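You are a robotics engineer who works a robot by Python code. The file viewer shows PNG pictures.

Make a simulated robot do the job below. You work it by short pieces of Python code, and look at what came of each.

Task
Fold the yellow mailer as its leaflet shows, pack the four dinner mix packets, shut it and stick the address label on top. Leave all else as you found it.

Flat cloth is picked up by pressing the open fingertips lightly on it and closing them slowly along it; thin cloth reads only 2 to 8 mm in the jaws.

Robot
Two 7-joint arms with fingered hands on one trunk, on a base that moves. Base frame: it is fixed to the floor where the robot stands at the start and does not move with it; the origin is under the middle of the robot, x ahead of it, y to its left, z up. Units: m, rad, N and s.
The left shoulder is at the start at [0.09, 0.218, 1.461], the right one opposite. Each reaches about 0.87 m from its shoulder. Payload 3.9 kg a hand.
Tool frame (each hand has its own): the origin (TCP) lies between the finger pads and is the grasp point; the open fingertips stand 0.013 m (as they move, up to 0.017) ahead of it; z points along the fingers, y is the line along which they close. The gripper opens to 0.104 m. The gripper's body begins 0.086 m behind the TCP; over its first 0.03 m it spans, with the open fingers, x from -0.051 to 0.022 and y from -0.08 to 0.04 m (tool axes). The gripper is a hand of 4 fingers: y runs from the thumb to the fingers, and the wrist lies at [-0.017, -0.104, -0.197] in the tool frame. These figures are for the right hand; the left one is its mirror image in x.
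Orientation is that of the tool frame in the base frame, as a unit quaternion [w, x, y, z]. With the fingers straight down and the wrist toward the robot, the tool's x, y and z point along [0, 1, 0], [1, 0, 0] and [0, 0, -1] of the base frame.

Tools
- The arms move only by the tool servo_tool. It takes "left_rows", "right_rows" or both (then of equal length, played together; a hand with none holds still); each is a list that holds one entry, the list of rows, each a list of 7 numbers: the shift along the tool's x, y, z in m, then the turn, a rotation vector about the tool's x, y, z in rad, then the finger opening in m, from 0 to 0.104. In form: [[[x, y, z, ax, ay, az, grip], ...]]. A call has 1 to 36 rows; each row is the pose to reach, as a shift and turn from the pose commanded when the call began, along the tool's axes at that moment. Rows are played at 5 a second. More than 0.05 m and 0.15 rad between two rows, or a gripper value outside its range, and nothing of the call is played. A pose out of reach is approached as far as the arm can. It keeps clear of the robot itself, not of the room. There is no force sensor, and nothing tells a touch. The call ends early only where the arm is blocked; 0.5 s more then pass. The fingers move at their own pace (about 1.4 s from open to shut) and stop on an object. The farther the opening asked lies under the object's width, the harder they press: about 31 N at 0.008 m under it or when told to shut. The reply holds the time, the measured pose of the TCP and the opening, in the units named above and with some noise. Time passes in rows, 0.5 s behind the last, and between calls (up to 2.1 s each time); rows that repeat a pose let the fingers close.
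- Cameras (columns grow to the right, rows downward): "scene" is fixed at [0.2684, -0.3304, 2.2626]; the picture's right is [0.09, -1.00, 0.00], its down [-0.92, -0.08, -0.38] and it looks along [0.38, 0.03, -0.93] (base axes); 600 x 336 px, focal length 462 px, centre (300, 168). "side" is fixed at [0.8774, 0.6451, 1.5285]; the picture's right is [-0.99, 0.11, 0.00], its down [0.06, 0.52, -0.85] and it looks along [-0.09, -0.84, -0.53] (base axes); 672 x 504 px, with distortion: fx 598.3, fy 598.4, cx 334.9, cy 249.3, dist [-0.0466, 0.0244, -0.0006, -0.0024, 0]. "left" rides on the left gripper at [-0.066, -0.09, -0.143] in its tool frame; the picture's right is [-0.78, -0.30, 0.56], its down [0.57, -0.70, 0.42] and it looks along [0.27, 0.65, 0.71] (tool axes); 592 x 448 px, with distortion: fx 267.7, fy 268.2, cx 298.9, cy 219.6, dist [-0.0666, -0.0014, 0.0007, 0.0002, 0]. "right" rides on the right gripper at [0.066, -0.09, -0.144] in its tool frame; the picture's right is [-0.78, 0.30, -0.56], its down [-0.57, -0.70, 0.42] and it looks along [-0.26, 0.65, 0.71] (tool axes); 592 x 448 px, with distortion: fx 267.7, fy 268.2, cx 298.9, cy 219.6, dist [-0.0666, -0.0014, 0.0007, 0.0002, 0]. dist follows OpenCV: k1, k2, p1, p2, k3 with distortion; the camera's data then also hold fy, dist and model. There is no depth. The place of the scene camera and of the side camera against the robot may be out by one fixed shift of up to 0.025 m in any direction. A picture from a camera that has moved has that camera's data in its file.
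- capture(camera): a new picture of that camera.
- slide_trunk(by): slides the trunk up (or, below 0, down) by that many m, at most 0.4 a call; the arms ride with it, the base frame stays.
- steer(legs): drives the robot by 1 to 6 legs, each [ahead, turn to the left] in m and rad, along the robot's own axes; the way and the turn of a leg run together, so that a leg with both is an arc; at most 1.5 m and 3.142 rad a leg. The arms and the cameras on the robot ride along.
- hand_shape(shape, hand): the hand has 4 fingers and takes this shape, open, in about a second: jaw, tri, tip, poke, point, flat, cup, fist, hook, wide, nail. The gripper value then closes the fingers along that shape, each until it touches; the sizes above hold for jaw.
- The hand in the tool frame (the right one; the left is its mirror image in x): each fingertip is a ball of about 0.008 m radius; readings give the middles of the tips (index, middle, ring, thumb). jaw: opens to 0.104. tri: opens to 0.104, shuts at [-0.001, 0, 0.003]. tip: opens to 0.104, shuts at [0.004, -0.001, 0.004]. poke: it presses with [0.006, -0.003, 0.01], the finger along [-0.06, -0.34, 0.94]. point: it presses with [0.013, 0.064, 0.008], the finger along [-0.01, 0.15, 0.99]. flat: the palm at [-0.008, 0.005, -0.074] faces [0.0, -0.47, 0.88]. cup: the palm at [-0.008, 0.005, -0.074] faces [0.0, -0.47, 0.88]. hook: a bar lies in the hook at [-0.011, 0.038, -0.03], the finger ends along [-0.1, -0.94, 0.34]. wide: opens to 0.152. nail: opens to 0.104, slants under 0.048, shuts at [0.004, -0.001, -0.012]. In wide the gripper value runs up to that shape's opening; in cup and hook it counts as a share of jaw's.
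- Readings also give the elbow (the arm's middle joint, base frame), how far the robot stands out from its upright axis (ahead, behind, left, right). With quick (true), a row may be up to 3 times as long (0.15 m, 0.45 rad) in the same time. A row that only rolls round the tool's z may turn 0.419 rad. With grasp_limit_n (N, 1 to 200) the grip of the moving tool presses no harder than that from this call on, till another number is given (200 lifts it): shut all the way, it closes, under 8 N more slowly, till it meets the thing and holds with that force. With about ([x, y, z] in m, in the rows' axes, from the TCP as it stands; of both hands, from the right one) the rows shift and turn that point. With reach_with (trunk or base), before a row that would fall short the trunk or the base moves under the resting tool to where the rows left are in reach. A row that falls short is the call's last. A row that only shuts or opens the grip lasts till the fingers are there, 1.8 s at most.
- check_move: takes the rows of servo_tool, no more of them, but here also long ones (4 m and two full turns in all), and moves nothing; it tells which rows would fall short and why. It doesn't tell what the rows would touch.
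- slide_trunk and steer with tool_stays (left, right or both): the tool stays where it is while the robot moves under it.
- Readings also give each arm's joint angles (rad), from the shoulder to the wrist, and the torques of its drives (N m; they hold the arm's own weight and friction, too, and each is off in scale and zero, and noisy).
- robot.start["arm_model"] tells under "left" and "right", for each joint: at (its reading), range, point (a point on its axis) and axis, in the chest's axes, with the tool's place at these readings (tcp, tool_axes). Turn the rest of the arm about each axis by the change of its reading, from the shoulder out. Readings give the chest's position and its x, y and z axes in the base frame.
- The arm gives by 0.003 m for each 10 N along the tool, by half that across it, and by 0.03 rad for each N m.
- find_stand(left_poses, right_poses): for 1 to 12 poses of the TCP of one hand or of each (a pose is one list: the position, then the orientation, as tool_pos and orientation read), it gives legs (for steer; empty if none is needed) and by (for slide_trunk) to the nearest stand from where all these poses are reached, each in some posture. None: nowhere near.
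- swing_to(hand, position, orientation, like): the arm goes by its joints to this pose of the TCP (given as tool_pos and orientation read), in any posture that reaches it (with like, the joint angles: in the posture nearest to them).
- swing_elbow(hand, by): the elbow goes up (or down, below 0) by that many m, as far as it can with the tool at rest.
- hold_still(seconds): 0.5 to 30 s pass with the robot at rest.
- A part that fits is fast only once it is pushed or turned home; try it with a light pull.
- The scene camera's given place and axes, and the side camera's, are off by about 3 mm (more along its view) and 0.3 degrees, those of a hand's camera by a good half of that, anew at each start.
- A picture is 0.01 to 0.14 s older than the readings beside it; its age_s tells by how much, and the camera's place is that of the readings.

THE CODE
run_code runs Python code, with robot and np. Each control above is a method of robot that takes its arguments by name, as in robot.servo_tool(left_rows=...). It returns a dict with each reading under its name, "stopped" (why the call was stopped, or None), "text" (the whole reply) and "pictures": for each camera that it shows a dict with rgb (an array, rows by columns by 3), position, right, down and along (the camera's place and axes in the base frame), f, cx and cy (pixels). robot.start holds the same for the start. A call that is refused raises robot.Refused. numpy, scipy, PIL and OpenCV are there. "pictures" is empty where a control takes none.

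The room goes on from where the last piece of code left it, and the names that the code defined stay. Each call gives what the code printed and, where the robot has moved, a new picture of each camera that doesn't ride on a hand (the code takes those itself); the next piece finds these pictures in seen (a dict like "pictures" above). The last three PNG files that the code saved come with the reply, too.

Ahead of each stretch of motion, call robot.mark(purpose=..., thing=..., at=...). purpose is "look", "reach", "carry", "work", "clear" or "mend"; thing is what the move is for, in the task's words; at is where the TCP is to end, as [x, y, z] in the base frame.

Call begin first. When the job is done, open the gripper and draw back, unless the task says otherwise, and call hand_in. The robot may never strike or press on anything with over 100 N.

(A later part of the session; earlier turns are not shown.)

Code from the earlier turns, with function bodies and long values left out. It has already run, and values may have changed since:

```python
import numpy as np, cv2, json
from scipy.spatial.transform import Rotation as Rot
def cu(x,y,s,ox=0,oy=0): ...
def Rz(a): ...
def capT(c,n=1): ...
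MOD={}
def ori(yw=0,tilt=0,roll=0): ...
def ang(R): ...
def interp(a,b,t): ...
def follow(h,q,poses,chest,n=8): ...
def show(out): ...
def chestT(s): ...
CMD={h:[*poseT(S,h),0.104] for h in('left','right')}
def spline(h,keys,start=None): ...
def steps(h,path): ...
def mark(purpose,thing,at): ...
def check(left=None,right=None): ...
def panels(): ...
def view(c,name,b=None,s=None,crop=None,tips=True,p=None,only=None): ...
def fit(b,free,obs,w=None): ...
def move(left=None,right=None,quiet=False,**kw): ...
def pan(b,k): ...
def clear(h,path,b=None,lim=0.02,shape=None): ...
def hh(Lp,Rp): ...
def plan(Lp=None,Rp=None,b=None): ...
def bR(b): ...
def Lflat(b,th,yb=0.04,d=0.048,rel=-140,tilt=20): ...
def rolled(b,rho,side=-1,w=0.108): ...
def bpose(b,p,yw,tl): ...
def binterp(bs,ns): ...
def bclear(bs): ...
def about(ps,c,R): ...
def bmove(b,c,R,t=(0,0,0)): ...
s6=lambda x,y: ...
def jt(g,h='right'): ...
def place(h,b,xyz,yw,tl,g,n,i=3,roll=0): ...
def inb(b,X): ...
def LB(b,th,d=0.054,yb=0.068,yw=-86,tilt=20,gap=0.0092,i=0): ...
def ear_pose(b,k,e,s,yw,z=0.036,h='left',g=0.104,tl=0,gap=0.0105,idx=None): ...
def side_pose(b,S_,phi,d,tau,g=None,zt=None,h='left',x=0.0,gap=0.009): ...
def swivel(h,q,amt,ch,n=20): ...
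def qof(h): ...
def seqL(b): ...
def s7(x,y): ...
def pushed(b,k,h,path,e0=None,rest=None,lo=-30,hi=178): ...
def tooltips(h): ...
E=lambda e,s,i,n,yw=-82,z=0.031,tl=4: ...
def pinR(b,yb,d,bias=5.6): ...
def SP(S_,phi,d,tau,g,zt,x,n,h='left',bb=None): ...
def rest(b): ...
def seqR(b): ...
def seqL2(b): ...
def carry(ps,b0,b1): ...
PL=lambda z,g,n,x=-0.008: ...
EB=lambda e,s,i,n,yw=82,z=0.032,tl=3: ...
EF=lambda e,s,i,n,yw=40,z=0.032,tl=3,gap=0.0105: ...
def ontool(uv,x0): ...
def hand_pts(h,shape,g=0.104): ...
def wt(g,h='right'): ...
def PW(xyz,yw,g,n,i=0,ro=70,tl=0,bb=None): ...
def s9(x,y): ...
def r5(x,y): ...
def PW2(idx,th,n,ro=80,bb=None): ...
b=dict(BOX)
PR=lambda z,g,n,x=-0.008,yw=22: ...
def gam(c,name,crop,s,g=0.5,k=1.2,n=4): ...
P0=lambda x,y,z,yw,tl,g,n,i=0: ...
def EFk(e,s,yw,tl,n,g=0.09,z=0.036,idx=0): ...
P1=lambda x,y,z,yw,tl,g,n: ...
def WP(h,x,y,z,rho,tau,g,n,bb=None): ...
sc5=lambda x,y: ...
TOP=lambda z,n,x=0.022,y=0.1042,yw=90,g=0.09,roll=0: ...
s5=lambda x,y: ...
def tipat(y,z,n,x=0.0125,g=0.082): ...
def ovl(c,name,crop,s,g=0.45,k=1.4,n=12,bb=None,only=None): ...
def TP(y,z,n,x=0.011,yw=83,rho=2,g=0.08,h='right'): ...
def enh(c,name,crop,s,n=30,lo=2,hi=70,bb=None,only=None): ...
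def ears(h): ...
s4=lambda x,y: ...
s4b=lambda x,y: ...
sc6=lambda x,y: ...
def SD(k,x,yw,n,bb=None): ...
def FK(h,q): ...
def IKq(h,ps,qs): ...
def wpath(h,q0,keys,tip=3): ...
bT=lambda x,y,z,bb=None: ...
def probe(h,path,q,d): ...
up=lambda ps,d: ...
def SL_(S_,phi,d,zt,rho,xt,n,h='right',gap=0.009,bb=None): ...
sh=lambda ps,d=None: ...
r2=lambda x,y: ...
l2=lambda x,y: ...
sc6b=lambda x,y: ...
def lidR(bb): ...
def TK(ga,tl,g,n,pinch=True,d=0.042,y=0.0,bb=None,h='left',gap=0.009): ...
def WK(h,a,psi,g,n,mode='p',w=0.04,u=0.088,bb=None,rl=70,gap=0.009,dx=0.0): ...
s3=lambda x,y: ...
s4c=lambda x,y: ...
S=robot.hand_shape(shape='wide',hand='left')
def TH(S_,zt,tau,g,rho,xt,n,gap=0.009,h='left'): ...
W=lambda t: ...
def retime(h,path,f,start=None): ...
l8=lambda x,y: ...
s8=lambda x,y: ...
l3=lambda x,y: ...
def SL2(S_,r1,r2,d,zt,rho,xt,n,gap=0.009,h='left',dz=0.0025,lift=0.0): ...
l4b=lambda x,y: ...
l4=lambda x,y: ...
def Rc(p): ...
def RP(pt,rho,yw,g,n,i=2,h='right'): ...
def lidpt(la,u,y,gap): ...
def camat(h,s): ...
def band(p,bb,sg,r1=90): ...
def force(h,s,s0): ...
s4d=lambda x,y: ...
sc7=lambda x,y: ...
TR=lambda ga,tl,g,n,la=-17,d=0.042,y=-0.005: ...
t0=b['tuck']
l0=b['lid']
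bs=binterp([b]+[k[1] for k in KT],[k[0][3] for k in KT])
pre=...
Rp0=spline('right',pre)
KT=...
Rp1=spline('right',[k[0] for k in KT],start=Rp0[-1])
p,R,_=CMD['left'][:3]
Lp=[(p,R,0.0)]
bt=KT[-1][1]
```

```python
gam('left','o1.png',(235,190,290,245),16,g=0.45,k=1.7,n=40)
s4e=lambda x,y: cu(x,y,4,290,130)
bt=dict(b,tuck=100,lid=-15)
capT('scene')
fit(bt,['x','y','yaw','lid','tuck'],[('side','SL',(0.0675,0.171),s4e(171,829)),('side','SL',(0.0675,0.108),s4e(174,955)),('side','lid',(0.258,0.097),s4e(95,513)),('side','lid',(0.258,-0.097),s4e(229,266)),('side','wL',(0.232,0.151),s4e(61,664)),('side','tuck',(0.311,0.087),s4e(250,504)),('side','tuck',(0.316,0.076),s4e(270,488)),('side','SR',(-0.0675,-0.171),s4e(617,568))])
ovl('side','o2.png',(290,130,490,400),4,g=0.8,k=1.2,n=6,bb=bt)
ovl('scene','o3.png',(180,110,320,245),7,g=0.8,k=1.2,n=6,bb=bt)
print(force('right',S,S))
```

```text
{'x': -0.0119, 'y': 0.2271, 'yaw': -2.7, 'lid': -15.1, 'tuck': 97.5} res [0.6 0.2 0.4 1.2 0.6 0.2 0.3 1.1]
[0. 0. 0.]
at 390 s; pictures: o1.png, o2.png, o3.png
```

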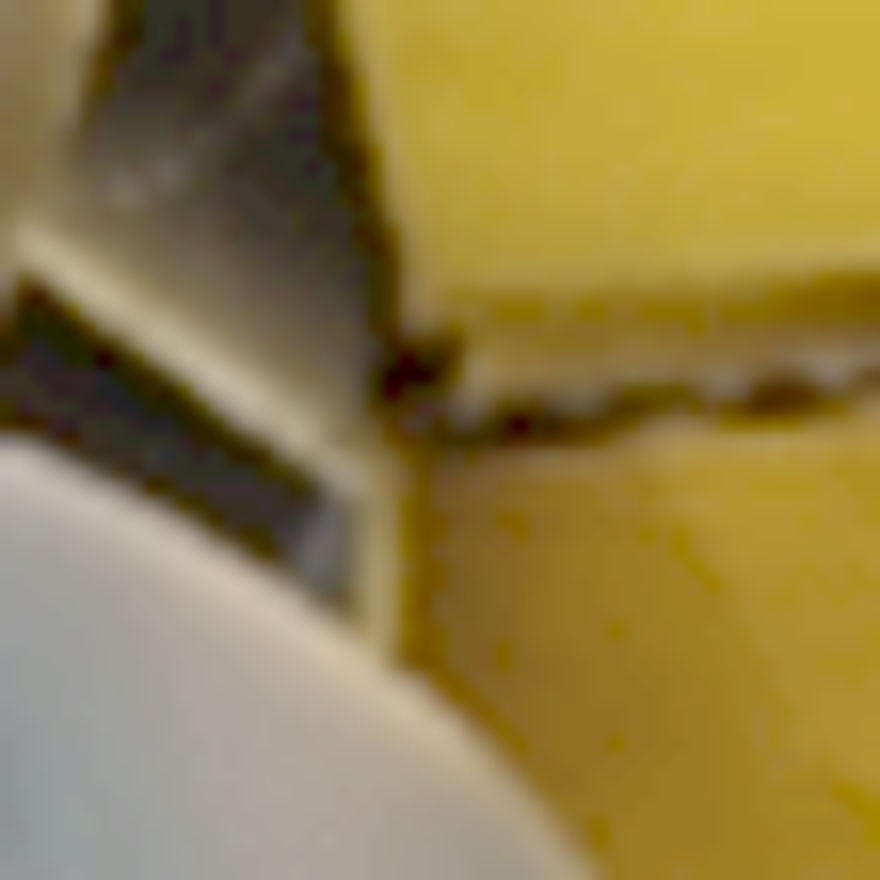

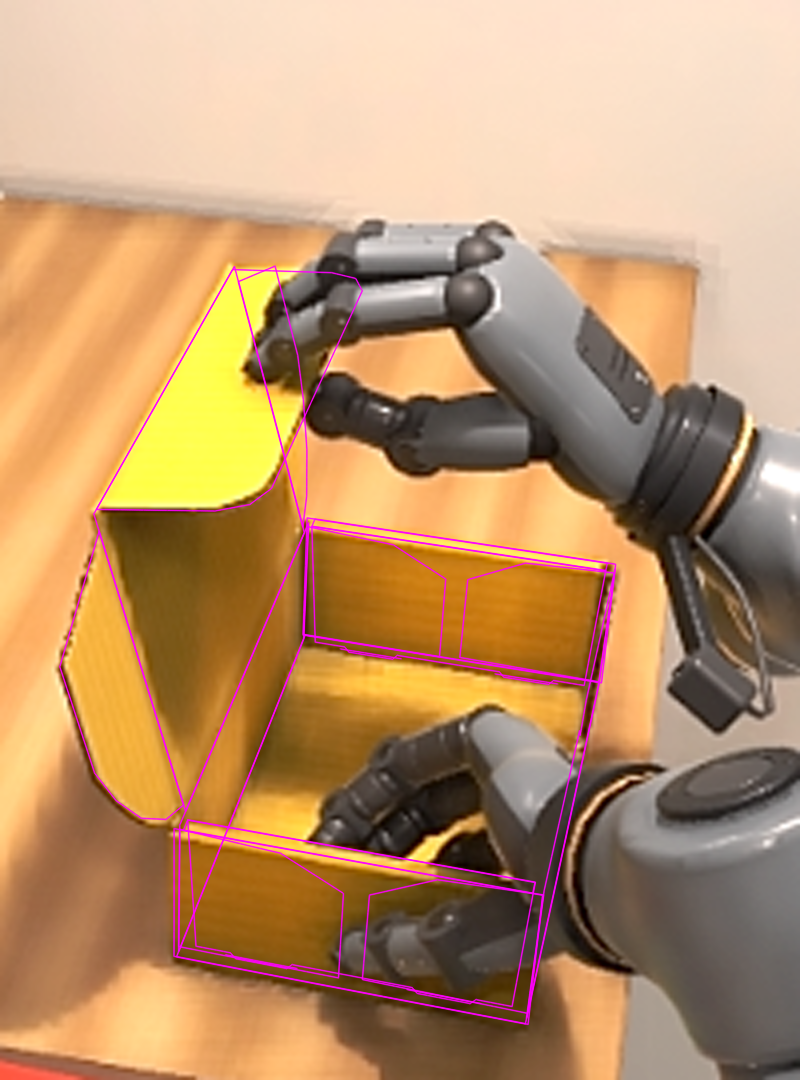

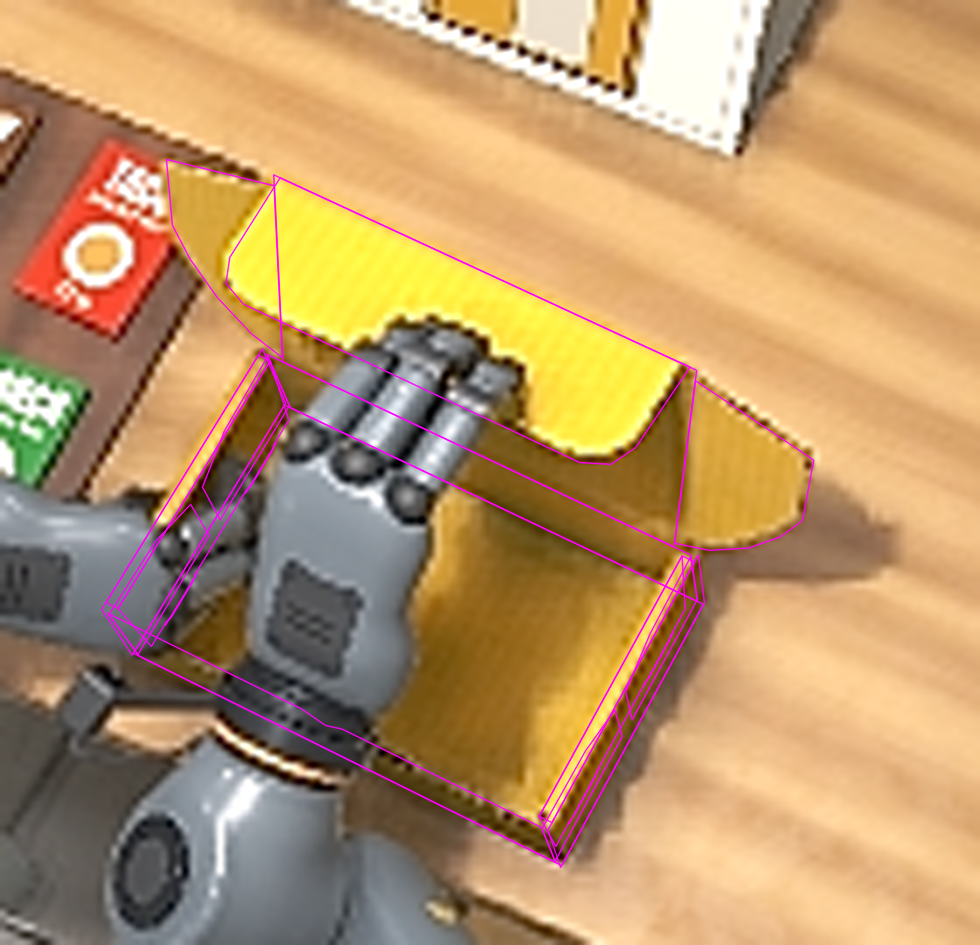

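```python
b.update(x=-0.012,y=0.2274,yaw=-3.1,lid=-14,tuck=55,wL=-2,wR=-2)
pr,Rr,_=CMD['right'][:3]; pl,Rl_,_=CMD['left'][:3]
def mid(A,B,t): return A@Rot.from_rotvec(t*Rot.from_matrix(A.T@B).as_rotvec()).as_matrix()
W=lambda h,a,psi,g,n,mode='p',w=0.04,**k: WK(h,a,psi,g,n,mode,w,0.086,None,62,**k)
eR=W('right',-2,10,0.05,4,w=0.085)[0]; eL=W('left',-2,10,0.05,4,w=0.085)[0]
Rk=[(pr+np.array([-0.012,0,0.004]),Rr,0.034,2),(pr+np.array([-0.052,-0.012,0.012]),mid(Rr,eR[1],0.06),0.045,2),(np.array([-0.005,0.10,0.19]),mid(Rr,eR[1],0.5),0.05,7),(eR[0],eR[1],0.046,7),W('right',-2,10,0.026,3)[0]]
Rp=spline('right',Rk)
Lk=[(pl,Rl_,0.036,2),(pl+np.array([-0.022,0.004,0.058]),mid(Rl_,eL[1],0.04),0.045,4),(np.array([-0.005,0.405,0.135]),mid(Rl_,eL[1],0.5),0.05,6),(eL[0],eL[1],0.046,6),W('left',-2,10,0.026,3)[0]]
Lp=spline('left',Lk)
print(np.degrees(Rot.from_matrix(Rr.T@eR[1]).magnitude()),np.degrees(Rot.from_matrix(Rl_.T@eL[1]).magnitude()))
ST=[(-2,10,0.0,2,'p',0.04),(25,26,0,3,'p',0.04),(52,40,0,3,'p',0.04),(78,48,0,3,'p',0.04),(98,48,0.03,2,'f',0.039),(118,47,0.05,3,'f',0.037)]
KL=[W('left',*k) for k in ST]; KR=[W('right',*k) for k in ST]
Lf=spline('left',[k[0] for k in KL],start=Lp[-1]); Rf=spline('right',[k[0] for k in KR],start=Rp[-1]); bs=binterp([b]+[k[1] for k in KL],[k[3] for k in ST])
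plan(Lp+Lf,Rp+Rf,[b]*len(Lp)+bs)
clear('left',Lp[4:-2],b); clear('right',Rp[3:-2],b);clear('right',Rp[3:-2],dict(b,tuck=80))
show(follow('right',np.array(S['right_joint angles']),[x[:2] for x in Rp+Rf],chestT(S),2)[::3]); print()
show(follow('left',np.array(S['left_joint angles']),[x[:2] for x in Lp+Lf],chestT(S),2)[::3]); print(MOD['left']['rg'],MOD['right']['rg'])
```

```text
101.18792795794873 142.3673695714389
left n 37 steps [0.022 0.272]
  err 0.000 ymin 0.35 marg 0.45
  q [ 0.32  0.38 -1.    1.93 -0.34 -1.24  2.36] err 0.000 elb [-0.36  0.63  0.2 ] wr [-0.16  0.35  0.28] ymin 0.35 marg 0.59 j4
right n 37 steps [0.023 0.168]
  err 0.000 ymin -0.19 marg 0.03
  q [ 0.35  1.28 -1.1   2.25 -0.19 -1.04  2.93] err 0.000 elb [-0.36 -0.16  0.37] wr [-0.18  0.12  0.28] ymin -0.16 marg 0.07 j7
every row is in reach
left 
  left near: table 16mm(itip@1), base 13mm(itip@1), F 0mm(imcp@0), eFL 7mm(ttip@0), eBL 6mm(rtip@0), SL 4mm(ttip@0), rL 6mm(rtip@0), IL 3mm(rtip@0), wL -4mm(itip@31)
  right near: tuck -1mm(itip@1), wR -4mm(itip@31)
  hand-hand (np.float64(0.037), 'palm', 'cam', 0)
  left near: SL 20mm(ttip@0), rL 17mm(itip@0), IL 17mm(itip@0), wL 13mm(itip@10)
  right near: tuck 17mm(itip@4), wR 10mm(itip@11)
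  right near: tuck 7mm(itip@4), wR 10mm(itip@11)
  q [ 0.42  0.78 -1.22  1.63 -1.41 -1.39  2.18] err 0.000 elb [-0.31 -0.07  0.27] wr [-0.17  0.22  0.14] ymin -0.07 marg 0.61 j6
  q [ 0.33  0.9  -1.22  1.86 -1.38 -1.41  2.16] err 0.000 elb [-0.34 -0.1   0.28] wr [-0.22  0.2   0.17] ymin -0.10 marg 0.60 j6
  q [ 0.26  1.12 -1.16  2.04 -1.18 -1.25  2.36] err 0.000 elb [-0.37 -0.14  0.32] wr [-0.23  0.15  0.2 ] ymin -0.14 marg 0.48 j4
  q [ 0.2   1.45 -1.06  2.14 -0.98 -0.94  2.74] err 0.000 elb [-0.39 -0.18  0.41] wr [-0.22  0.06  0.25] ymin -0.18 marg 0.26 j7
  q [-0.17  1.42 -0.51  2.   -0.89 -0.3   2.96] err 0.000 elb [-0.44 -0.19  0.4 ] wr [-0.17 -0.01  0.27] ymin -0.19 marg 0.04 j7
  q [ 0.09  1.33 -0.62  1.63 -0.56  0.28  2.97] err 0.000 elb [-0.4  -0.17  0.38] wr [-0.08 -0.1   0.26] ymin -0.18 marg 0.03 j7
  q [ 0.27  1.32 -0.8   1.51 -0.44  0.4   2.97] err 0.000 elb [-0.37 -0.17  0.38] wr [-0.05 -0.1   0.26] ymin -0.18 marg 0.03 j7
  q [ 0.35  1.33 -0.9   1.58 -0.4   0.3   2.97] err 0.000 elb [-0.36 -0.17  0.39] wr [-0.05 -0.07  0.26] ymin -0.17 marg 0.03 j7
  q [ 0.32  1.43 -0.95  1.79 -0.3   0.    2.97] err 0.000 elb [-0.37 -0.18  0.41] wr [-0.09 -0.04  0.27] ymin -0.18 marg 0.03 j7
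  q [ 0.3   1.47 -1.    2.07 -0.19 -0.5   2.97] err 0.000 elb [-0.38 -0.18  0.42] wr [-0.13  0.02  0.28] ymin -0.18 marg 0.03 j7
  q [ 0.34  1.39 -1.05  2.18 -0.14 -0.86  2.96] err 0.000 elb [-0.37 -0.17  0.4 ] wr [-0.15  0.07  0.28] ymin -0.17 marg 0.05 j7
  q [ 0.33  1.33 -1.08  2.24 -0.19 -1.    2.95] err 0.000 elb [-0.36 -0.17  0.38] wr [-0.17  0.1   0.28] ymin -0.17 marg 0.05 j7
  q [ 0.35  1.28 -1.1   2.25 -0.19 -1.04  2.93] err 0.000 elb [-0.36 -0.16  0.37] wr [-0.18  0.12  0.28] ymin -0.16 marg 0.07 j7

  q [ 0.65  0.82 -1.45  1.73 -0.45 -0.28  0.41] err 0.000 elb [-0.3   0.73  0.3 ] wr [-0.14  0.45  0.18] ymin 0.41 marg 0.79 j4
  q [ 0.7   0.89 -1.48  1.84 -0.4  -0.33  0.43] err 0.000 elb [-0.3   0.74  0.32] wr [-0.15  0.45  0.2 ] ymin 0.41 marg 0.67 j4
  q [ 0.75  1.   -1.48  2.01 -0.25 -0.39  0.5 ] err 0.000 elb [-0.3   0.76  0.35] wr [-0.15  0.46  0.25] ymin 0.42 marg 0.50 j4
  q [ 0.68  1.14 -1.32  2.06  0.05 -0.29  0.81] err 0.000 elb [-0.32  0.78  0.37] wr [-0.12  0.52  0.27] ymin 0.47 marg 0.45 j4
  q [ 0.66  1.16 -1.22  2.01  0.42 -0.24  1.14] err 0.000 elb [-0.33  0.79  0.37] wr [-0.09  0.55  0.27] ymin 0.52 marg 0.50 j4
  q [ 0.73  1.07 -1.18  1.83  0.89 -0.24  1.48] err 0.000 elb [-0.3   0.77  0.37] wr [-0.03  0.57  0.26] ymin 0.54 marg 0.68 j4
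  q [ 0.73  0.99 -1.14  1.77  0.96 -0.29  1.62] err 0.000 elb [-0.29  0.76  0.35] wr [-0.02  0.56  0.26] ymin 0.53 marg 0.75 j4
  q [ 0.69  0.9  -1.09  1.76  0.82 -0.36  1.7 ] err 0.000 elb [-0.29  0.74  0.33] wr [-0.02  0.53  0.26] ymin 0.49 marg 0.75 j4
  q [ 0.49  0.8  -0.92  1.85  0.43 -0.58  1.93] err 0.000 elb [-0.32  0.73  0.28] wr [-0.06  0.5   0.27] ymin 0.48 marg 0.66 j4
  q [ 0.34  0.61 -0.86  1.94 -0.01 -0.92  2.19] err 0.000 elb [-0.35  0.69  0.24] wr [-0.11  0.45  0.28] ymin 0.43 marg 0.57 j4
  q [ 0.33  0.47 -0.91  1.93 -0.23 -1.16  2.31] err 0.000 elb [-0.35  0.65  0.22] wr [-0.13  0.4   0.28] ymin 0.39 marg 0.58 j4
  q [ 0.31  0.42 -0.97  1.95 -0.32 -1.23  2.36] err 0.000 elb [-0.36  0.64  0.21] wr [-0.16  0.37  0.28] ymin 0.36 marg 0.57 j4
  q [ 0.32  0.38 -1.    1.93 -0.34 -1.24  2.36] err 0.000 elb [-0.36  0.63  0.2 ] wr [-0.16  0.35  0.28] ymin 0.35 marg 0.59 j4
[[-1.15192  2.96706]
 [-0.40143  2.56563]
 [-2.56563  2.56563]
 [ 0.03491  2.51327]
 [-2.86234  2.86234]
 [-2.00713  2.00713]
 [-3.00197  3.00197]] [[-1.15192  2.96706]
 [-0.40143  2.56563]
 [-2.56563  2.56563]
 [ 0.03491  2.51327]
 [-2.86234  2.86234]
 [-2.00713  2.00713]
 [-3.00197  3.00197]]
at 390 s; pictures: scene, side
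```

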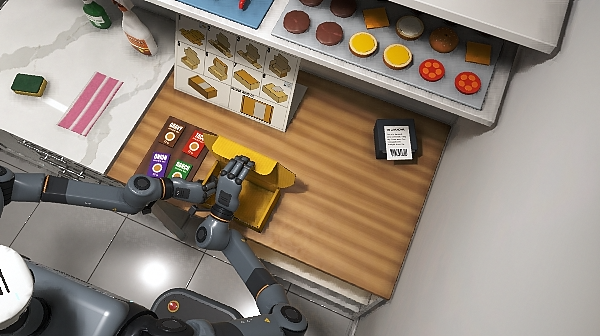

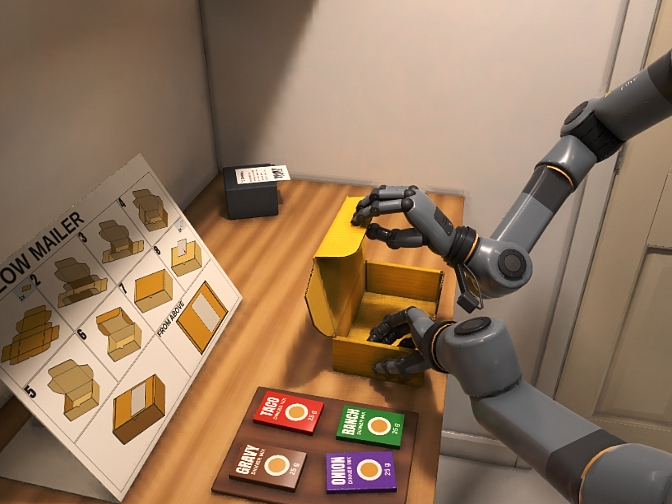

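```python
def auto(Lp,Rp,rot=0.14,lin=0.04,st=None):
    """stretch the time wherever a row is too long; both hands stay in step"""
    P={h:[tuple((st or CMD)[h][:3])]+[tuple(x[:3]) for x in p_] for h,p_ in(('left',Lp),('right',Rp)) if p_}
    n=max(len(x) for x in P.values())
    for x in P.values(): x+=[x[-1]]*(n-len(x))
    c=[max([1]+[max(Rot.from_matrix(x[i][1].T@x[i+1][1]).magnitude()/rot,np.linalg.norm(x[i][0]-x[i+1][0])/lin) for x in P.values()]) for i in range(n-1)]
    cc=np.r_[0,np.cumsum(c)]; m=int(np.ceil(cc[-1]-0.15)); ts=np.interp(np.linspace(0,cc[-1],m+1)[1:],cc,np.arange(n)); out={}
    for h,x in P.items():
        out[h]=[]
        for t in ts:
            i=min(int(t),n-2); a=t-i; p_,R_=interp(x[i][:2],x[i+1][:2],a); out[h].append((p_,R_,x[i][2]+a*(x[i+1][2]-x[i][2])))
    return out.get('left'),out.get('right')
def W(h,a,psi,g,n,mode='p',w=0.04,u=0.086,rl=62,un=None,gap=0.009,dx=0.0,bb=None):
    sg=1 if h=='left' else -1; k='wL' if h=='left' else 'wR'; un=(4 if h=='left' else 12) if un is None else un
    b_=dict(bb or b,wL=a,wR=a); Rl=lidR(b_); hl=pan(b_,'lid')[0]; _,dv,nr,_=pan(b_,k)
    q=hl+u*Rl[:,2]+sg*0.097*Rl[:,1]+w*dv+dx*Rl[:,0]; R=Rl@Rz(np.radians(sg*psi))@ori(0,0,-sg*rl)@Rz(np.radians(sg*un))
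    if mode=='p': return (q-R@np.array([0,0,0.0035]),R,g,n),b_
    if g is None: g=float((0.009-(q+gap*nr-hl)@Rl[:,0])/(R[:,1]@Rl[:,0])-0.016)
    return (q+gap*nr-R@jt(g,h)[0 if mode=='f' else 3],R,g,n),b_
q0=np.array([0.3,1.0,-0.9,1.6,-0.4,0.2,2.8])
for un in (0,12,-12):
    for psi in (10,48):
        ps=W('right',0,psi,0.02,1,un=un)[0]; print(un,psi,IKq('right',ps,q0).round(2),ang(ps[1]),ps[1][:,0].round(2))
```

```text
0 10 [ 0.4   1.37 -1.    1.63 -0.22  0.26  2.82] [-13.4 -13.5  59.6] [0.31 0.45 0.84]
0 48 [ 0.28  1.31 -0.92  2.05 -0.08 -0.8   2.84] [-51.9  -9.1  51.7] [0.56 0.28 0.78]
12 10 [ 0.2   1.2  -0.7   1.53 -0.38  0.39  2.67] [-7.3 -3.1 60.5] [0.11 0.48 0.87]
12 48 [ 0.21  1.29 -0.88  1.99 -0.32 -0.69  2.83] [-44.5   0.3  52.3] [0.43 0.44 0.79]
-12 10 [ 0.84  1.5  -1.53  1.74  0.11  0.16  2.83] [-20.  -23.7  57.5] [0.5  0.39 0.77]
-12 48 [ 0.37  1.33 -0.97  2.1   0.15 -0.89  2.89] [-59.7 -18.4  49.9] [0.68 0.12 0.73]
at 390 s; pictures: none, as the robot has not moved
```

```python
eR=W('right',-2,10,0.05,4,w=0.085)[0]; eL=W('left',-2,10,0.05,4,w=0.085)[0]
Rk=[(pr+np.array([-0.012,0,0.004]),Rr,0.034,2),(pr+np.array([-0.054,-0.012,0.012]),mid(Rr,eR[1],0.06),0.045,3),(np.array([-0.008,0.095,0.19]),mid(Rr,eR[1],0.52),0.05,7),(eR[0],eR[1],0.046,7),W('right',-2,10,0.028,3)[0]]
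Rp=spline('right',Rk)
Lk=[(pl,Rl_,0.0,1),(pl,Rl_,0.036,2),(pl+np.array([-0.022,0.004,0.058]),mid(Rl_,eL[1],0.05),0.045,3),(np.array([-0.008,0.408,0.135]),mid(Rl_,eL[1],0.52),0.05,6),(eL[0],eL[1],0.046,7),W('left',-2,10,0.028,3)[0]]
Lp=spline('left',Lk)
Lp,Rp=auto(Lp,Rp)
KL=[W('left',*k) for k in ST]; KR=[W('right',*k) for k in ST]
Lf=spline('left',[k[0] for k in KL],start=Lp[-1]); Rf=spline('right',[k[0] for k in KR],start=Rp[-1]); bs=binterp([b]+[k[1] for k in KL],[k[3] for k in ST])
plan(Lp+Lf,Rp+Rf,[b]*len(Lp)+bs)
clear('left',Lp[5:-2],b); clear('right',Rp[3:-2],b);clear('right',Rp[4:-2],dict(b,tuck=80))
show(follow('right',np.array(S['right_joint angles']),[x[:2] for x in Rp+Rf],chestT(S),2)[::3]); print(len(Lp))
```

```text
left n 43 steps [0.026 0.138]
  err 0.000 ymin 0.35 marg 0.46
  q [ 0.25  0.34 -0.95  1.92 -0.41 -1.17  2.26] err 0.000 elb [-0.38  0.62  0.19] wr [-0.17  0.36  0.27] ymin 0.35 marg 0.60 j4
right n 43 steps [0.021 0.115]
  err 0.000 ymin -0.19 marg 0.04
  q [ 0.19  1.24 -0.99  2.18 -0.42 -0.91  2.82] err 0.000 elb [-0.38 -0.16  0.35] wr [-0.19  0.11  0.26] ymin -0.16 marg 0.18 j7
every row is in reach
left 
  left near: table 16mm(itip@2), base 13mm(itip@2), F 0mm(imcp@1), eFL -1mm(ttip@0), eBL -2mm(rtip@0), SL -4mm(ttip@0), rL 2mm(rtip@0), IL -5mm(rtip@0), wL -5mm(itip@37)
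  right near: tuck -1mm(itip@1), wR -6mm(itip@37)
  hand-hand (np.float64(0.037), 'palm', 'cam', 0)
  left near: wL 14mm(itip@14)
  right near: tuck 20mm(mtip@0), wR 11mm(itip@17)
  right near: tuck 9mm(itip@5), wR 11mm(itip@16)
  q [ 0.42  0.78 -1.22  1.63 -1.41 -1.39  2.18] err 0.000 elb [-0.31 -0.07  0.27] wr [-0.17  0.22  0.14] ymin -0.07 marg 0.61 j6
  q [ 0.36  0.86 -1.23  1.8  -1.41 -1.42  2.15] err 0.000 elb [-0.34 -0.09  0.27] wr [-0.21  0.21  0.16] ymin -0.09 marg 0.59 j6
  q [ 0.3   1.04 -1.2   1.96 -1.3  -1.32  2.28] err 0.000 elb [-0.36 -0.13  0.3 ] wr [-0.23  0.17  0.18] ymin -0.13 marg 0.55 j4
  q [ 0.26  1.28 -1.15  2.08 -1.16 -1.13  2.54] err 0.000 elb [-0.38 -0.16  0.36] wr [-0.23  0.1   0.21] ymin -0.16 marg 0.44 j4
  q [ 0.24  1.5  -1.11  2.1  -1.12 -0.91  2.86] err 0.000 elb [-0.39 -0.18  0.42] wr [-0.22  0.05  0.24] ymin -0.18 marg 0.14 j7
  q [-0.34  1.2  -0.3   1.99 -1.27 -0.25  2.96] err 0.000 elb [-0.48 -0.17  0.35] wr [-0.2  -0.01  0.25] ymin -0.18 marg 0.04 j7
  q [-0.27  0.97 -0.12  1.79 -1.19  0.25  2.94] err 0.000 elb [-0.48 -0.14  0.3 ] wr [-0.15 -0.06  0.25] ymin -0.14 marg 0.06 j7
  q [-0.04  0.95 -0.19  1.48 -1.02  0.59  2.95] err 0.000 elb [-0.42 -0.13  0.29] wr [-0.08 -0.11  0.24] ymin -0.15 marg 0.05 j7
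  q [ 0.07  0.95 -0.27  1.36 -0.96  0.68  2.97] err 0.000 elb [-0.39 -0.13  0.29] wr [-0.05 -0.11  0.24] ymin -0.15 marg 0.03 j7
  q [ 0.11  1.01 -0.41  1.44 -0.87  0.54  2.97] err 0.000 elb [-0.39 -0.14  0.3 ] wr [-0.05 -0.08  0.24] ymin -0.14 marg 0.03 j7
  q [ 0.07  1.21 -0.58  1.67 -0.68  0.18  2.97] err 0.000 elb [-0.4  -0.16  0.35] wr [-0.09 -0.05  0.25] ymin -0.16 marg 0.03 j7
  q [ 0.12  1.38 -0.82  1.98 -0.48 -0.39  2.96] err 0.000 elb [-0.4  -0.18  0.39] wr [-0.14  0.01  0.26] ymin -0.18 marg 0.04 j7
  q [ 0.19  1.34 -0.93  2.12 -0.37 -0.76  2.87] err 0.000 elb [-0.39 -0.17  0.38] wr [-0.16  0.06  0.27] ymin -0.17 marg 0.13 j7
  q [ 0.17  1.29 -0.97  2.18 -0.41 -0.89  2.85] err 0.000 elb [-0.39 -0.17  0.36] wr [-0.18  0.09  0.26] ymin -0.17 marg 0.15 j7
  q [ 0.19  1.24 -0.99  2.18 -0.42 -0.91  2.83] err 0.000 elb [-0.38 -0.16  0.35] wr [-0.19  0.11  0.26] ymin -0.16 marg 0.18 j7
27
at 390 s; pictures: scene, side
```

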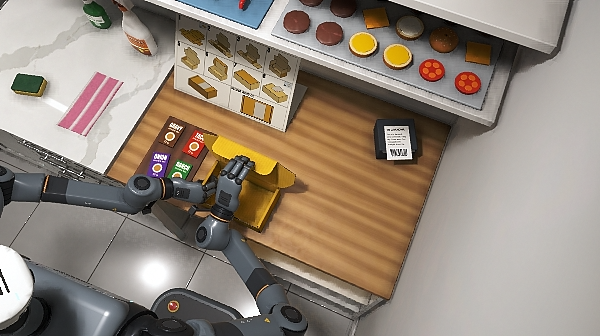

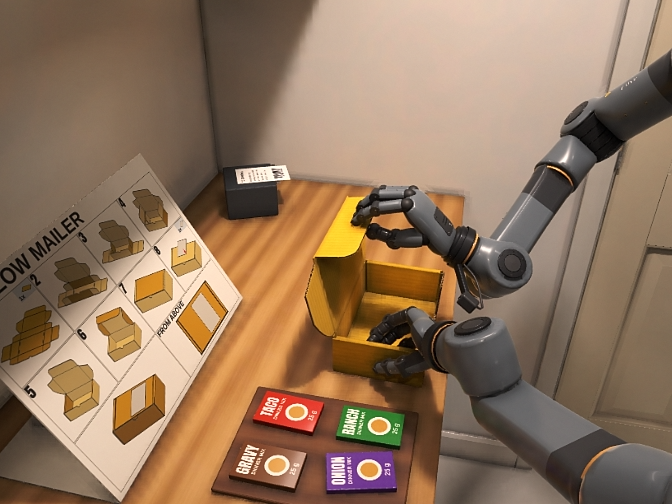

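```python
cp,cR=chestT(S); qn=np.array(S['right_joint angles'])
fin=W('right',-2,10,0.028,3)[0]
qe=IKq('right',eR,np.array([0.3,1.0,-0.8,1.5,-0.4,0.4,2.65])); print(qe.round(2))
tp=lambda ps,i=1,h='right': ps[0]+ps[1]@jt(ps[2],h)[i]
t_now=tp((pr,Rr,0.0))
keys=[(t_now+np.array([-0.012,0,0.018]),qn[4:],0.034,2),(t_now+np.array([-0.056,-0.012,0.030]),qn[4:]+0.08*(qe[4:]-qn[4:]),0.045,3),(np.array([0.008,0.085,0.205]),qn[4:]+0.55*(qe[4:]-qn[4:]),0.05,7),(tp((eR[0],eR[1],0.046))+np.array([0,-0.004,0]),qe[4:],0.046,7)]
Ra,Q=wpath('right',qn,keys,1); print(Q[::3].round(2)); print(ang(Ra[-1][1]),ang(eR[1]))
Rp=Ra[:14]+spline('right',[(Ra[15][0],mid(Ra[15][1],eR[1],0.3),0.048,2),(eR[0],eR[1],0.046,3),fin],start=Ra[13])
Lp=spline('left',Lk)
Lp,Rp=auto(Lp,Rp)
Lf=spline('left',[k[0] for k in KL],start=Lp[-1]); Rf=spline('right',[k[0] for k in KR],start=Rp[-1])
plan(Lp,Rp,b)
clear('left',Lp[5:-2],b); clear('right',Rp[3:-2],b);clear('right',Rp[4:-2],dict(b,tuck=80))
show(follow('right',np.array(S['right_joint angles']),[x[:2] for x in Rp+Rf],chestT(S),2)[::3]); print(len(Lp))
```

```text
[ 0.18  1.22 -0.66  1.44 -0.34  0.5   2.62]
[[ 0.42  0.79 -1.22  1.65 -1.41 -1.39  2.18]
 [ 0.29  0.93 -1.19  1.91 -1.37 -1.31  2.2 ]
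 [ 0.16  1.19 -1.05  2.13 -1.22 -1.04  2.26]
 [ 0.06  1.6  -0.84  2.22 -0.98 -0.62  2.36]
 [ 0.08  1.79 -0.74  2.15 -0.75 -0.22  2.45]
 [ 0.15  1.62 -0.73  1.88 -0.54  0.14  2.54]
 [ 0.27  1.3  -0.78  1.44 -0.34  0.5   2.62]]
[-4.9 -3.3 55.1] [-7.3 -3.1 60.5]
left n 28 steps [0.026 0.137]
  err 0.000 ymin 0.41 marg 0.46
  q [ 0.69  0.9  -1.1   1.75  0.81 -0.3   1.65] err 0.000 elb [-0.29  0.74  0.33] wr [-0.02  0.53  0.25] ymin 0.50 marg 0.76 j4
right n 28 steps [0.023 0.137]
  err 0.000 ymin -0.19 marg 0.05
  q [ 0.13  1.07 -0.5   1.46 -0.73  0.49  2.89] err 0.000 elb [-0.38 -0.14  0.32] wr [-0.05 -0.08  0.24] ymin -0.15 marg 0.11 j7
every row is in reach
left 
  left near: table 16mm(itip@2), base 13mm(itip@2), F 0mm(imcp@1), eFL -1mm(ttip@0), eBL -2mm(rtip@0), SL -4mm(ttip@0), rL 2mm(rtip@0), IL -5mm(rtip@0), wL 12mm(mtip@27)
  right near: tuck 4mm(mtip@1), wR 11mm(itip@27)
  hand-hand (np.float64(0.04), 'palm', 'cam', 0)
  left near: wL 13mm(itip@15)
  right near: wR 12mm(itip@19)
  right near: tuck 19mm(mtip@4), wR 12mm(itip@18)
  q [ 0.42  0.79 -1.23  1.65 -1.41 -1.39  2.18] err 0.000 elb [-0.32 -0.07  0.27] wr [-0.18  0.21  0.14] ymin -0.07 marg 0.62 j6
  q [ 0.33  0.94 -1.23  1.9  -1.35 -1.34  2.2 ] err 0.000 elb [-0.34 -0.11  0.29] wr [-0.23  0.19  0.17] ymin -0.11 marg 0.61 j4
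  q [ 0.3   1.22 -1.21  2.12 -1.19 -1.14  2.29] err 0.000 elb [-0.37 -0.16  0.35] wr [-0.24  0.14  0.22] ymin -0.16 marg 0.39 j4
  q [ 0.32  1.54 -1.16  2.22 -1.05 -0.85  2.4 ] err 0.000 elb [-0.38 -0.18  0.44] wr [-0.23  0.07  0.27] ymin -0.18 marg 0.29 j4
  q [ 0.36  1.75 -1.13  2.23 -0.95 -0.55  2.48] err 0.000 elb [-0.4  -0.19  0.5 ] wr [-0.21  0.02  0.3 ] ymin -0.19 marg 0.28 j4
  q [ 0.41  1.83 -1.09  2.15 -0.88 -0.25  2.6 ] err 0.000 elb [-0.4  -0.18  0.52] wr [-0.17 -0.01  0.33] ymin -0.18 marg 0.36 j4
  q [-0.06  1.64 -0.48  1.94 -1.03  0.11  2.9 ] err 0.000 elb [-0.42 -0.19  0.47] wr [-0.14 -0.05  0.33] ymin -0.19 marg 0.11 j7
  q [-0.04  1.34 -0.4   1.69 -0.81  0.4   2.83] err 0.000 elb [-0.42 -0.18  0.38] wr [-0.1  -0.09  0.29] ymin -0.18 marg 0.17 j7
  q [ 0.11  1.09 -0.46  1.38 -0.66  0.59  2.81] err 0.000 elb [-0.39 -0.15  0.32] wr [-0.05 -0.13  0.24] ymin -0.17 marg 0.19 j7
  q [ 0.14  1.08 -0.52  1.46 -0.71  0.48  2.88] err 0.000 elb [-0.38 -0.15  0.32] wr [-0.05 -0.08  0.24] ymin -0.15 marg 0.12 j7
  q [ 0.1   1.11 -0.52  1.53 -0.73  0.4   2.92] err 0.000 elb [-0.39 -0.15  0.32] wr [-0.07 -0.07  0.24] ymin -0.15 marg 0.08 j7
  q [ 0.08  1.35 -0.74  1.89 -0.53 -0.22  2.97] err 0.000 elb [-0.4  -0.18  0.38] wr [-0.13 -0.01  0.26] ymin -0.18 marg 0.04 j7
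  q [ 0.18  1.37 -0.9   2.08 -0.39 -0.66  2.9 ] err 0.000 elb [-0.39 -0.18  0.39] wr [-0.15  0.05  0.26] ymin -0.18 marg 0.10 j7
  q [ 0.19  1.31 -0.95  2.16 -0.39 -0.86  2.85] err 0.000 elb [-0.39 -0.17  0.37] wr [-0.17  0.08  0.26] ymin -0.17 marg 0.15 j7
  q [ 0.19  1.25 -0.99  2.18 -0.42 -0.91  2.83] err 0.000 elb [-0.38 -0.16  0.35] wr [-0.19  0.1   0.26] ymin -0.16 marg 0.17 j7
28
at 390 s; pictures: scene, side
```

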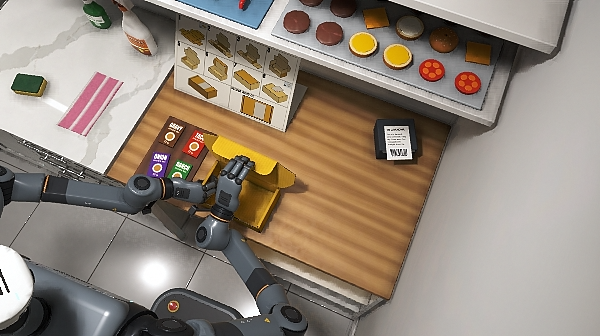

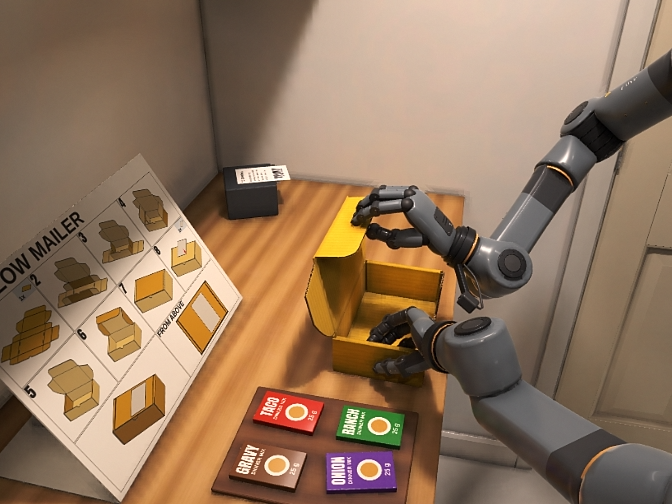

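```python
keys=[(t_now+np.array([-0.012,0,0.018]),qn[4:],0.034,2),(t_now+np.array([-0.054,-0.016,0.024]),qn[4:]+0.08*(qe[4:]-qn[4:]),0.045,3),(np.array([0.022,0.07,0.155]),qn[4:]+0.56*(qe[4:]-qn[4:]),0.05,7),(tp((eR[0],eR[1],0.046))+np.array([0,-0.004,0]),qe[4:],0.046,7)]
Ra,Q=wpath('right',qn,keys,1); print(Q[::3].round(2)); print(ang(Ra[-1][1]),ang(eR[1]))
Rp=Ra[:14]+spline('right',[(Ra[15][0],mid(Ra[15][1],eR[1],0.3),0.048,2),(eR[0],eR[1],0.046,3),fin],start=Ra[13])
Lp=spline('left',Lk)
Lp,Rp=auto(Lp,Rp)
Rf=spline('right',[k[0] for k in KR],start=Rp[-1])
check(Lp,Rp)
clear('right',Rp[3:-2],b,0.03);clear('right',Rp[4:-2],dict(b,tuck=80),0.03); clear('right',Rp[3:-2],dict(b,tuck=40),0.03)
show(follow('right',np.array(S['right_joint angles']),[x[:2] for x in Rp+Rf],chestT(S),2)[::3]); print(len(Lp))
```

```text
[[ 0.42  0.79 -1.22  1.65 -1.41 -1.39  2.18]
 [ 0.29  0.93 -1.19  1.9  -1.37 -1.31  2.2 ]
 [ 0.16  1.19 -1.06  2.09 -1.21 -1.04  2.26]
 [ 0.09  1.51 -0.9   2.12 -0.97 -0.61  2.36]
 [ 0.12  1.61 -0.82  2.01 -0.74 -0.21  2.46]
 [ 0.19  1.52 -0.8   1.78 -0.54  0.16  2.54]
 [ 0.3   1.31 -0.81  1.44 -0.34  0.5   2.62]]
[-4.3 -3.4 54. ] [-7.3 -3.1 60.5]
left n 27 steps [0.027 0.139]
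  err 0.000 ymin 0.41 marg 0.46
  q [ 0.69  0.9  -1.1   1.75  0.81 -0.3   1.65] err 0.000 elb [-0.29  0.74  0.33] wr [-0.02  0.53  0.25] ymin 0.50 marg 0.76 j4
right n 27 steps [0.022 0.138]
  err 0.000 ymin -0.19 marg 0.12
  q [ 0.14  1.09 -0.54  1.47 -0.68  0.47  2.86] err 0.000 elb [-0.38 -0.15  0.32] wr [-0.05 -0.08  0.24] ymin -0.15 marg 0.14 j7
every row is in reach
left 
  right near: tuck 28mm(mtip@0), wR 12mm(itip@17)
  right near: tuck 16mm(mtip@3), wR 12mm(itip@16)
  right near: wR 12mm(itip@17)
  q [ 0.42  0.79 -1.23  1.65 -1.41 -1.39  2.18] err 0.000 elb [-0.32 -0.07  0.27] wr [-0.18  0.21  0.14] ymin -0.07 marg 0.62 j6
  q [ 0.33  0.94 -1.23  1.89 -1.35 -1.34  2.2 ] err 0.000 elb [-0.35 -0.11  0.29] wr [-0.23  0.19  0.17] ymin -0.11 marg 0.62 j4
  q [ 0.29  1.24 -1.21  2.1  -1.18 -1.12  2.3 ] err 0.000 elb [-0.37 -0.16  0.35] wr [-0.24  0.13  0.21] ymin -0.16 marg 0.42 j4
  q [ 0.31  1.5  -1.19  2.14 -1.03 -0.82  2.41] err 0.000 elb [-0.38 -0.18  0.43] wr [-0.22  0.06  0.24] ymin -0.18 marg 0.37 j4
  q [ 0.35  1.64 -1.16  2.1  -0.94 -0.52  2.53] err 0.000 elb [-0.39 -0.19  0.47] wr [-0.19  0.01  0.27] ymin -0.19 marg 0.41 j4
  q [ 0.36  1.68 -1.08  1.99 -0.95 -0.21  2.74] err 0.000 elb [-0.39 -0.19  0.48] wr [-0.16 -0.02  0.29] ymin -0.19 marg 0.26 j7
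  q [ 0.    1.47 -0.55  1.8  -1.    0.17  2.86] err 0.000 elb [-0.41 -0.19  0.42] wr [-0.12 -0.06  0.29] ymin -0.19 marg 0.14 j7
  q [ 0.03  1.21 -0.45  1.53 -0.75  0.48  2.8 ] err 0.000 elb [-0.41 -0.16  0.35] wr [-0.08 -0.11  0.26] ymin -0.18 marg 0.20 j7
  q [ 0.12  1.09 -0.47  1.4  -0.66  0.56  2.83] err 0.000 elb [-0.39 -0.15  0.32] wr [-0.05 -0.12  0.24] ymin -0.16 marg 0.18 j7
  q [ 0.14  1.08 -0.52  1.46 -0.7   0.48  2.88] err 0.000 elb [-0.38 -0.15  0.32] wr [-0.05 -0.08  0.24] ymin -0.15 marg 0.12 j7
  q [ 0.07  1.21 -0.58  1.67 -0.68  0.18  2.97] err 0.000 elb [-0.4  -0.16  0.35] wr [-0.09 -0.05  0.25] ymin -0.16 marg 0.03 j7
  q [ 0.12  1.38 -0.82  1.98 -0.48 -0.39  2.96] err 0.000 elb [-0.4  -0.18  0.39] wr [-0.14  0.01  0.26] ymin -0.18 marg 0.04 j7
  q [ 0.2   1.34 -0.93  2.12 -0.37 -0.76  2.87] err 0.000 elb [-0.39 -0.17  0.38] wr [-0.16  0.06  0.27] ymin -0.17 marg 0.13 j7
  q [ 0.18  1.29 -0.97  2.18 -0.41 -0.89  2.85] err 0.000 elb [-0.39 -0.17  0.36] wr [-0.18  0.09  0.26] ymin -0.17 marg 0.15 j7
  q [ 0.19  1.24 -0.99  2.18 -0.42 -0.91  2.83] err 0.000 elb [-0.38 -0.16  0.35] wr [-0.19  0.11  0.26] ymin -0.16 marg 0.17 j7
27
at 390 s; pictures: scene, side
```

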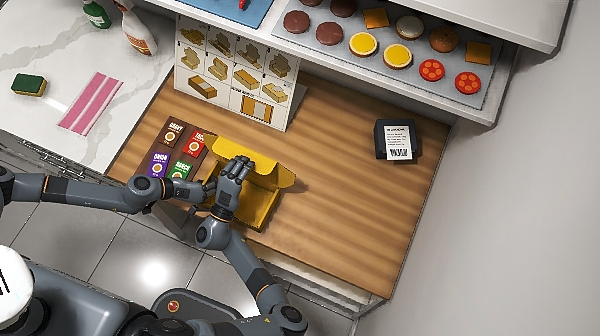

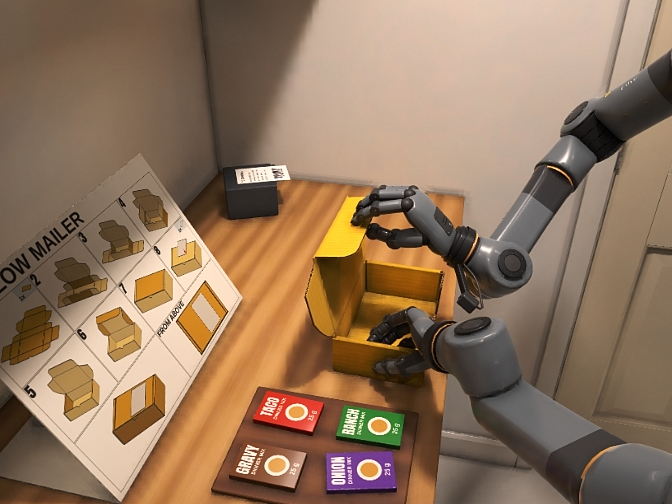

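```python
dq=qe[4:]-qn[4:]
keys=[(t_now+np.array([0.004,0,0.026]),qn[4:]+0.02*dq,0.028,2),(t_now+np.array([-0.003,-0.008,0.060]),qn[4:]+0.07*dq,0.04,2),(t_now+np.array([-0.044,-0.05,0.046]),qn[4:]+0.22*dq,0.045,3),(np.array([0.018,0.065,0.165]),qn[4:]+0.6*dq,0.05,6),(tp((eR[0],eR[1],0.046))+np.array([0,-0.004,0]),qe[4:],0.046,7)]
Ra,Q=wpath('right',qn,keys,1)
Rp=Ra[:15]+spline('right',[(Ra[16][0],mid(Ra[16][1],eR[1],0.3),0.048,2),(eR[0],eR[1],0.046,3),fin],start=Ra[14])
Lk=[(pl,Rl_,0.0,3),(pl,Rl_,0.036,2),(pl+np.array([-0.022,0.004,0.058]),mid(Rl_,eL[1],0.05),0.045,3),(np.array([-0.008,0.408,0.135]),mid(Rl_,eL[1],0.52),0.05,6),(eL[0],eL[1],0.046,6),W('left',-2,10,0.028,3)[0]]
Lp=spline('left',Lk)
Lp,Rp=auto(Lp,Rp)
plan(Lp,Rp,None)
c=[clear('right',Rp[4:-2],dict(b,tuck=t_),0.03) for t_ in(35,50,70)]; clear('left',Lp[7:-2],b)
if min(v[0] for x in c for v in x.values())>0.003:
    mark('reach','yellow mailer: lid wings',Rp[-1][0])
    r=move(Lp,Rp)
    ovl('side','o1.png',(270,110,490,400),4,g=0.8,k=1.2,n=6)
    ovl('scene','o2.png',(170,100,330,245),6,g=0.8,k=1.2,n=6)
```

```text
left n 29 steps [0.025 0.137]
  err 0.000 ymin 0.41 marg 0.46
  q [ 0.69  0.9  -1.1   1.75  0.81 -0.3   1.65] err 0.000 elb [-0.29  0.74  0.33] wr [-0.02  0.53  0.25] ymin 0.50 marg 0.76 j4
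right n 29 steps [0.026 0.124]
  err 0.000 ymin -0.19 marg 0.06
  q [ 0.14  1.08 -0.52  1.46 -0.71  0.48  2.88] err 0.000 elb [-0.38 -0.15  0.32] wr [-0.05 -0.08  0.24] ymin -0.15 marg 0.12 j7
every row is in reach
left 
  left near: table 16mm(itip@4)
  right near: 
  hand-hand (np.float64(0.039), 'palm', 'cam', 0)
  right near: tuck 17mm(mtip@0), wR 15mm(itip@18)
  right near: tuck 14mm(rtip@0), wR 15mm(itip@18)
  right near: tuck 17mm(ttip@0), wR 15mm(itip@18)
  left near: wL 14mm(itip@15)
t 396.6 stopped None chest [-0.528  0.32   0.462]
left wide [0.0822 0.3623 0.151 ] [  4.9  -9.8 -59.9] w 0.0276 dev [-1.  -0.2  1.6] [ 0.1 -0.2 -0.2] elb [-0.29  0.74  0.33] q [0.665, 0.899, -1.072, 1.765, 0.831, -0.316, 1.609]
   tips [[0.1024, 0.3572, 0.1542], [0.1019, 0.3674, 0.1364], [0.0982, 0.3795, 0.1203], [0.0662, 0.358, 0.1538]]
right wide [0.0675 0.0808 0.1503] [-7.6 -3.2 60.2] w 0.0272 dev [-0.6 -2.1  0.9] [-0.2  0.1 -0.2] elb [-0.38 -0.16  0.34] q [0.182, 1.178, -0.651, 1.517, -0.485, 0.403, 2.744]
   tips [[0.0888, 0.0859, 0.1547], [0.0869, 0.0747, 0.1377], [0.0859, 0.0629, 0.122], [0.0512, 0.0855, 0.15]]
at 397 s; pictures: scene, side, o1.png, o2.png
```

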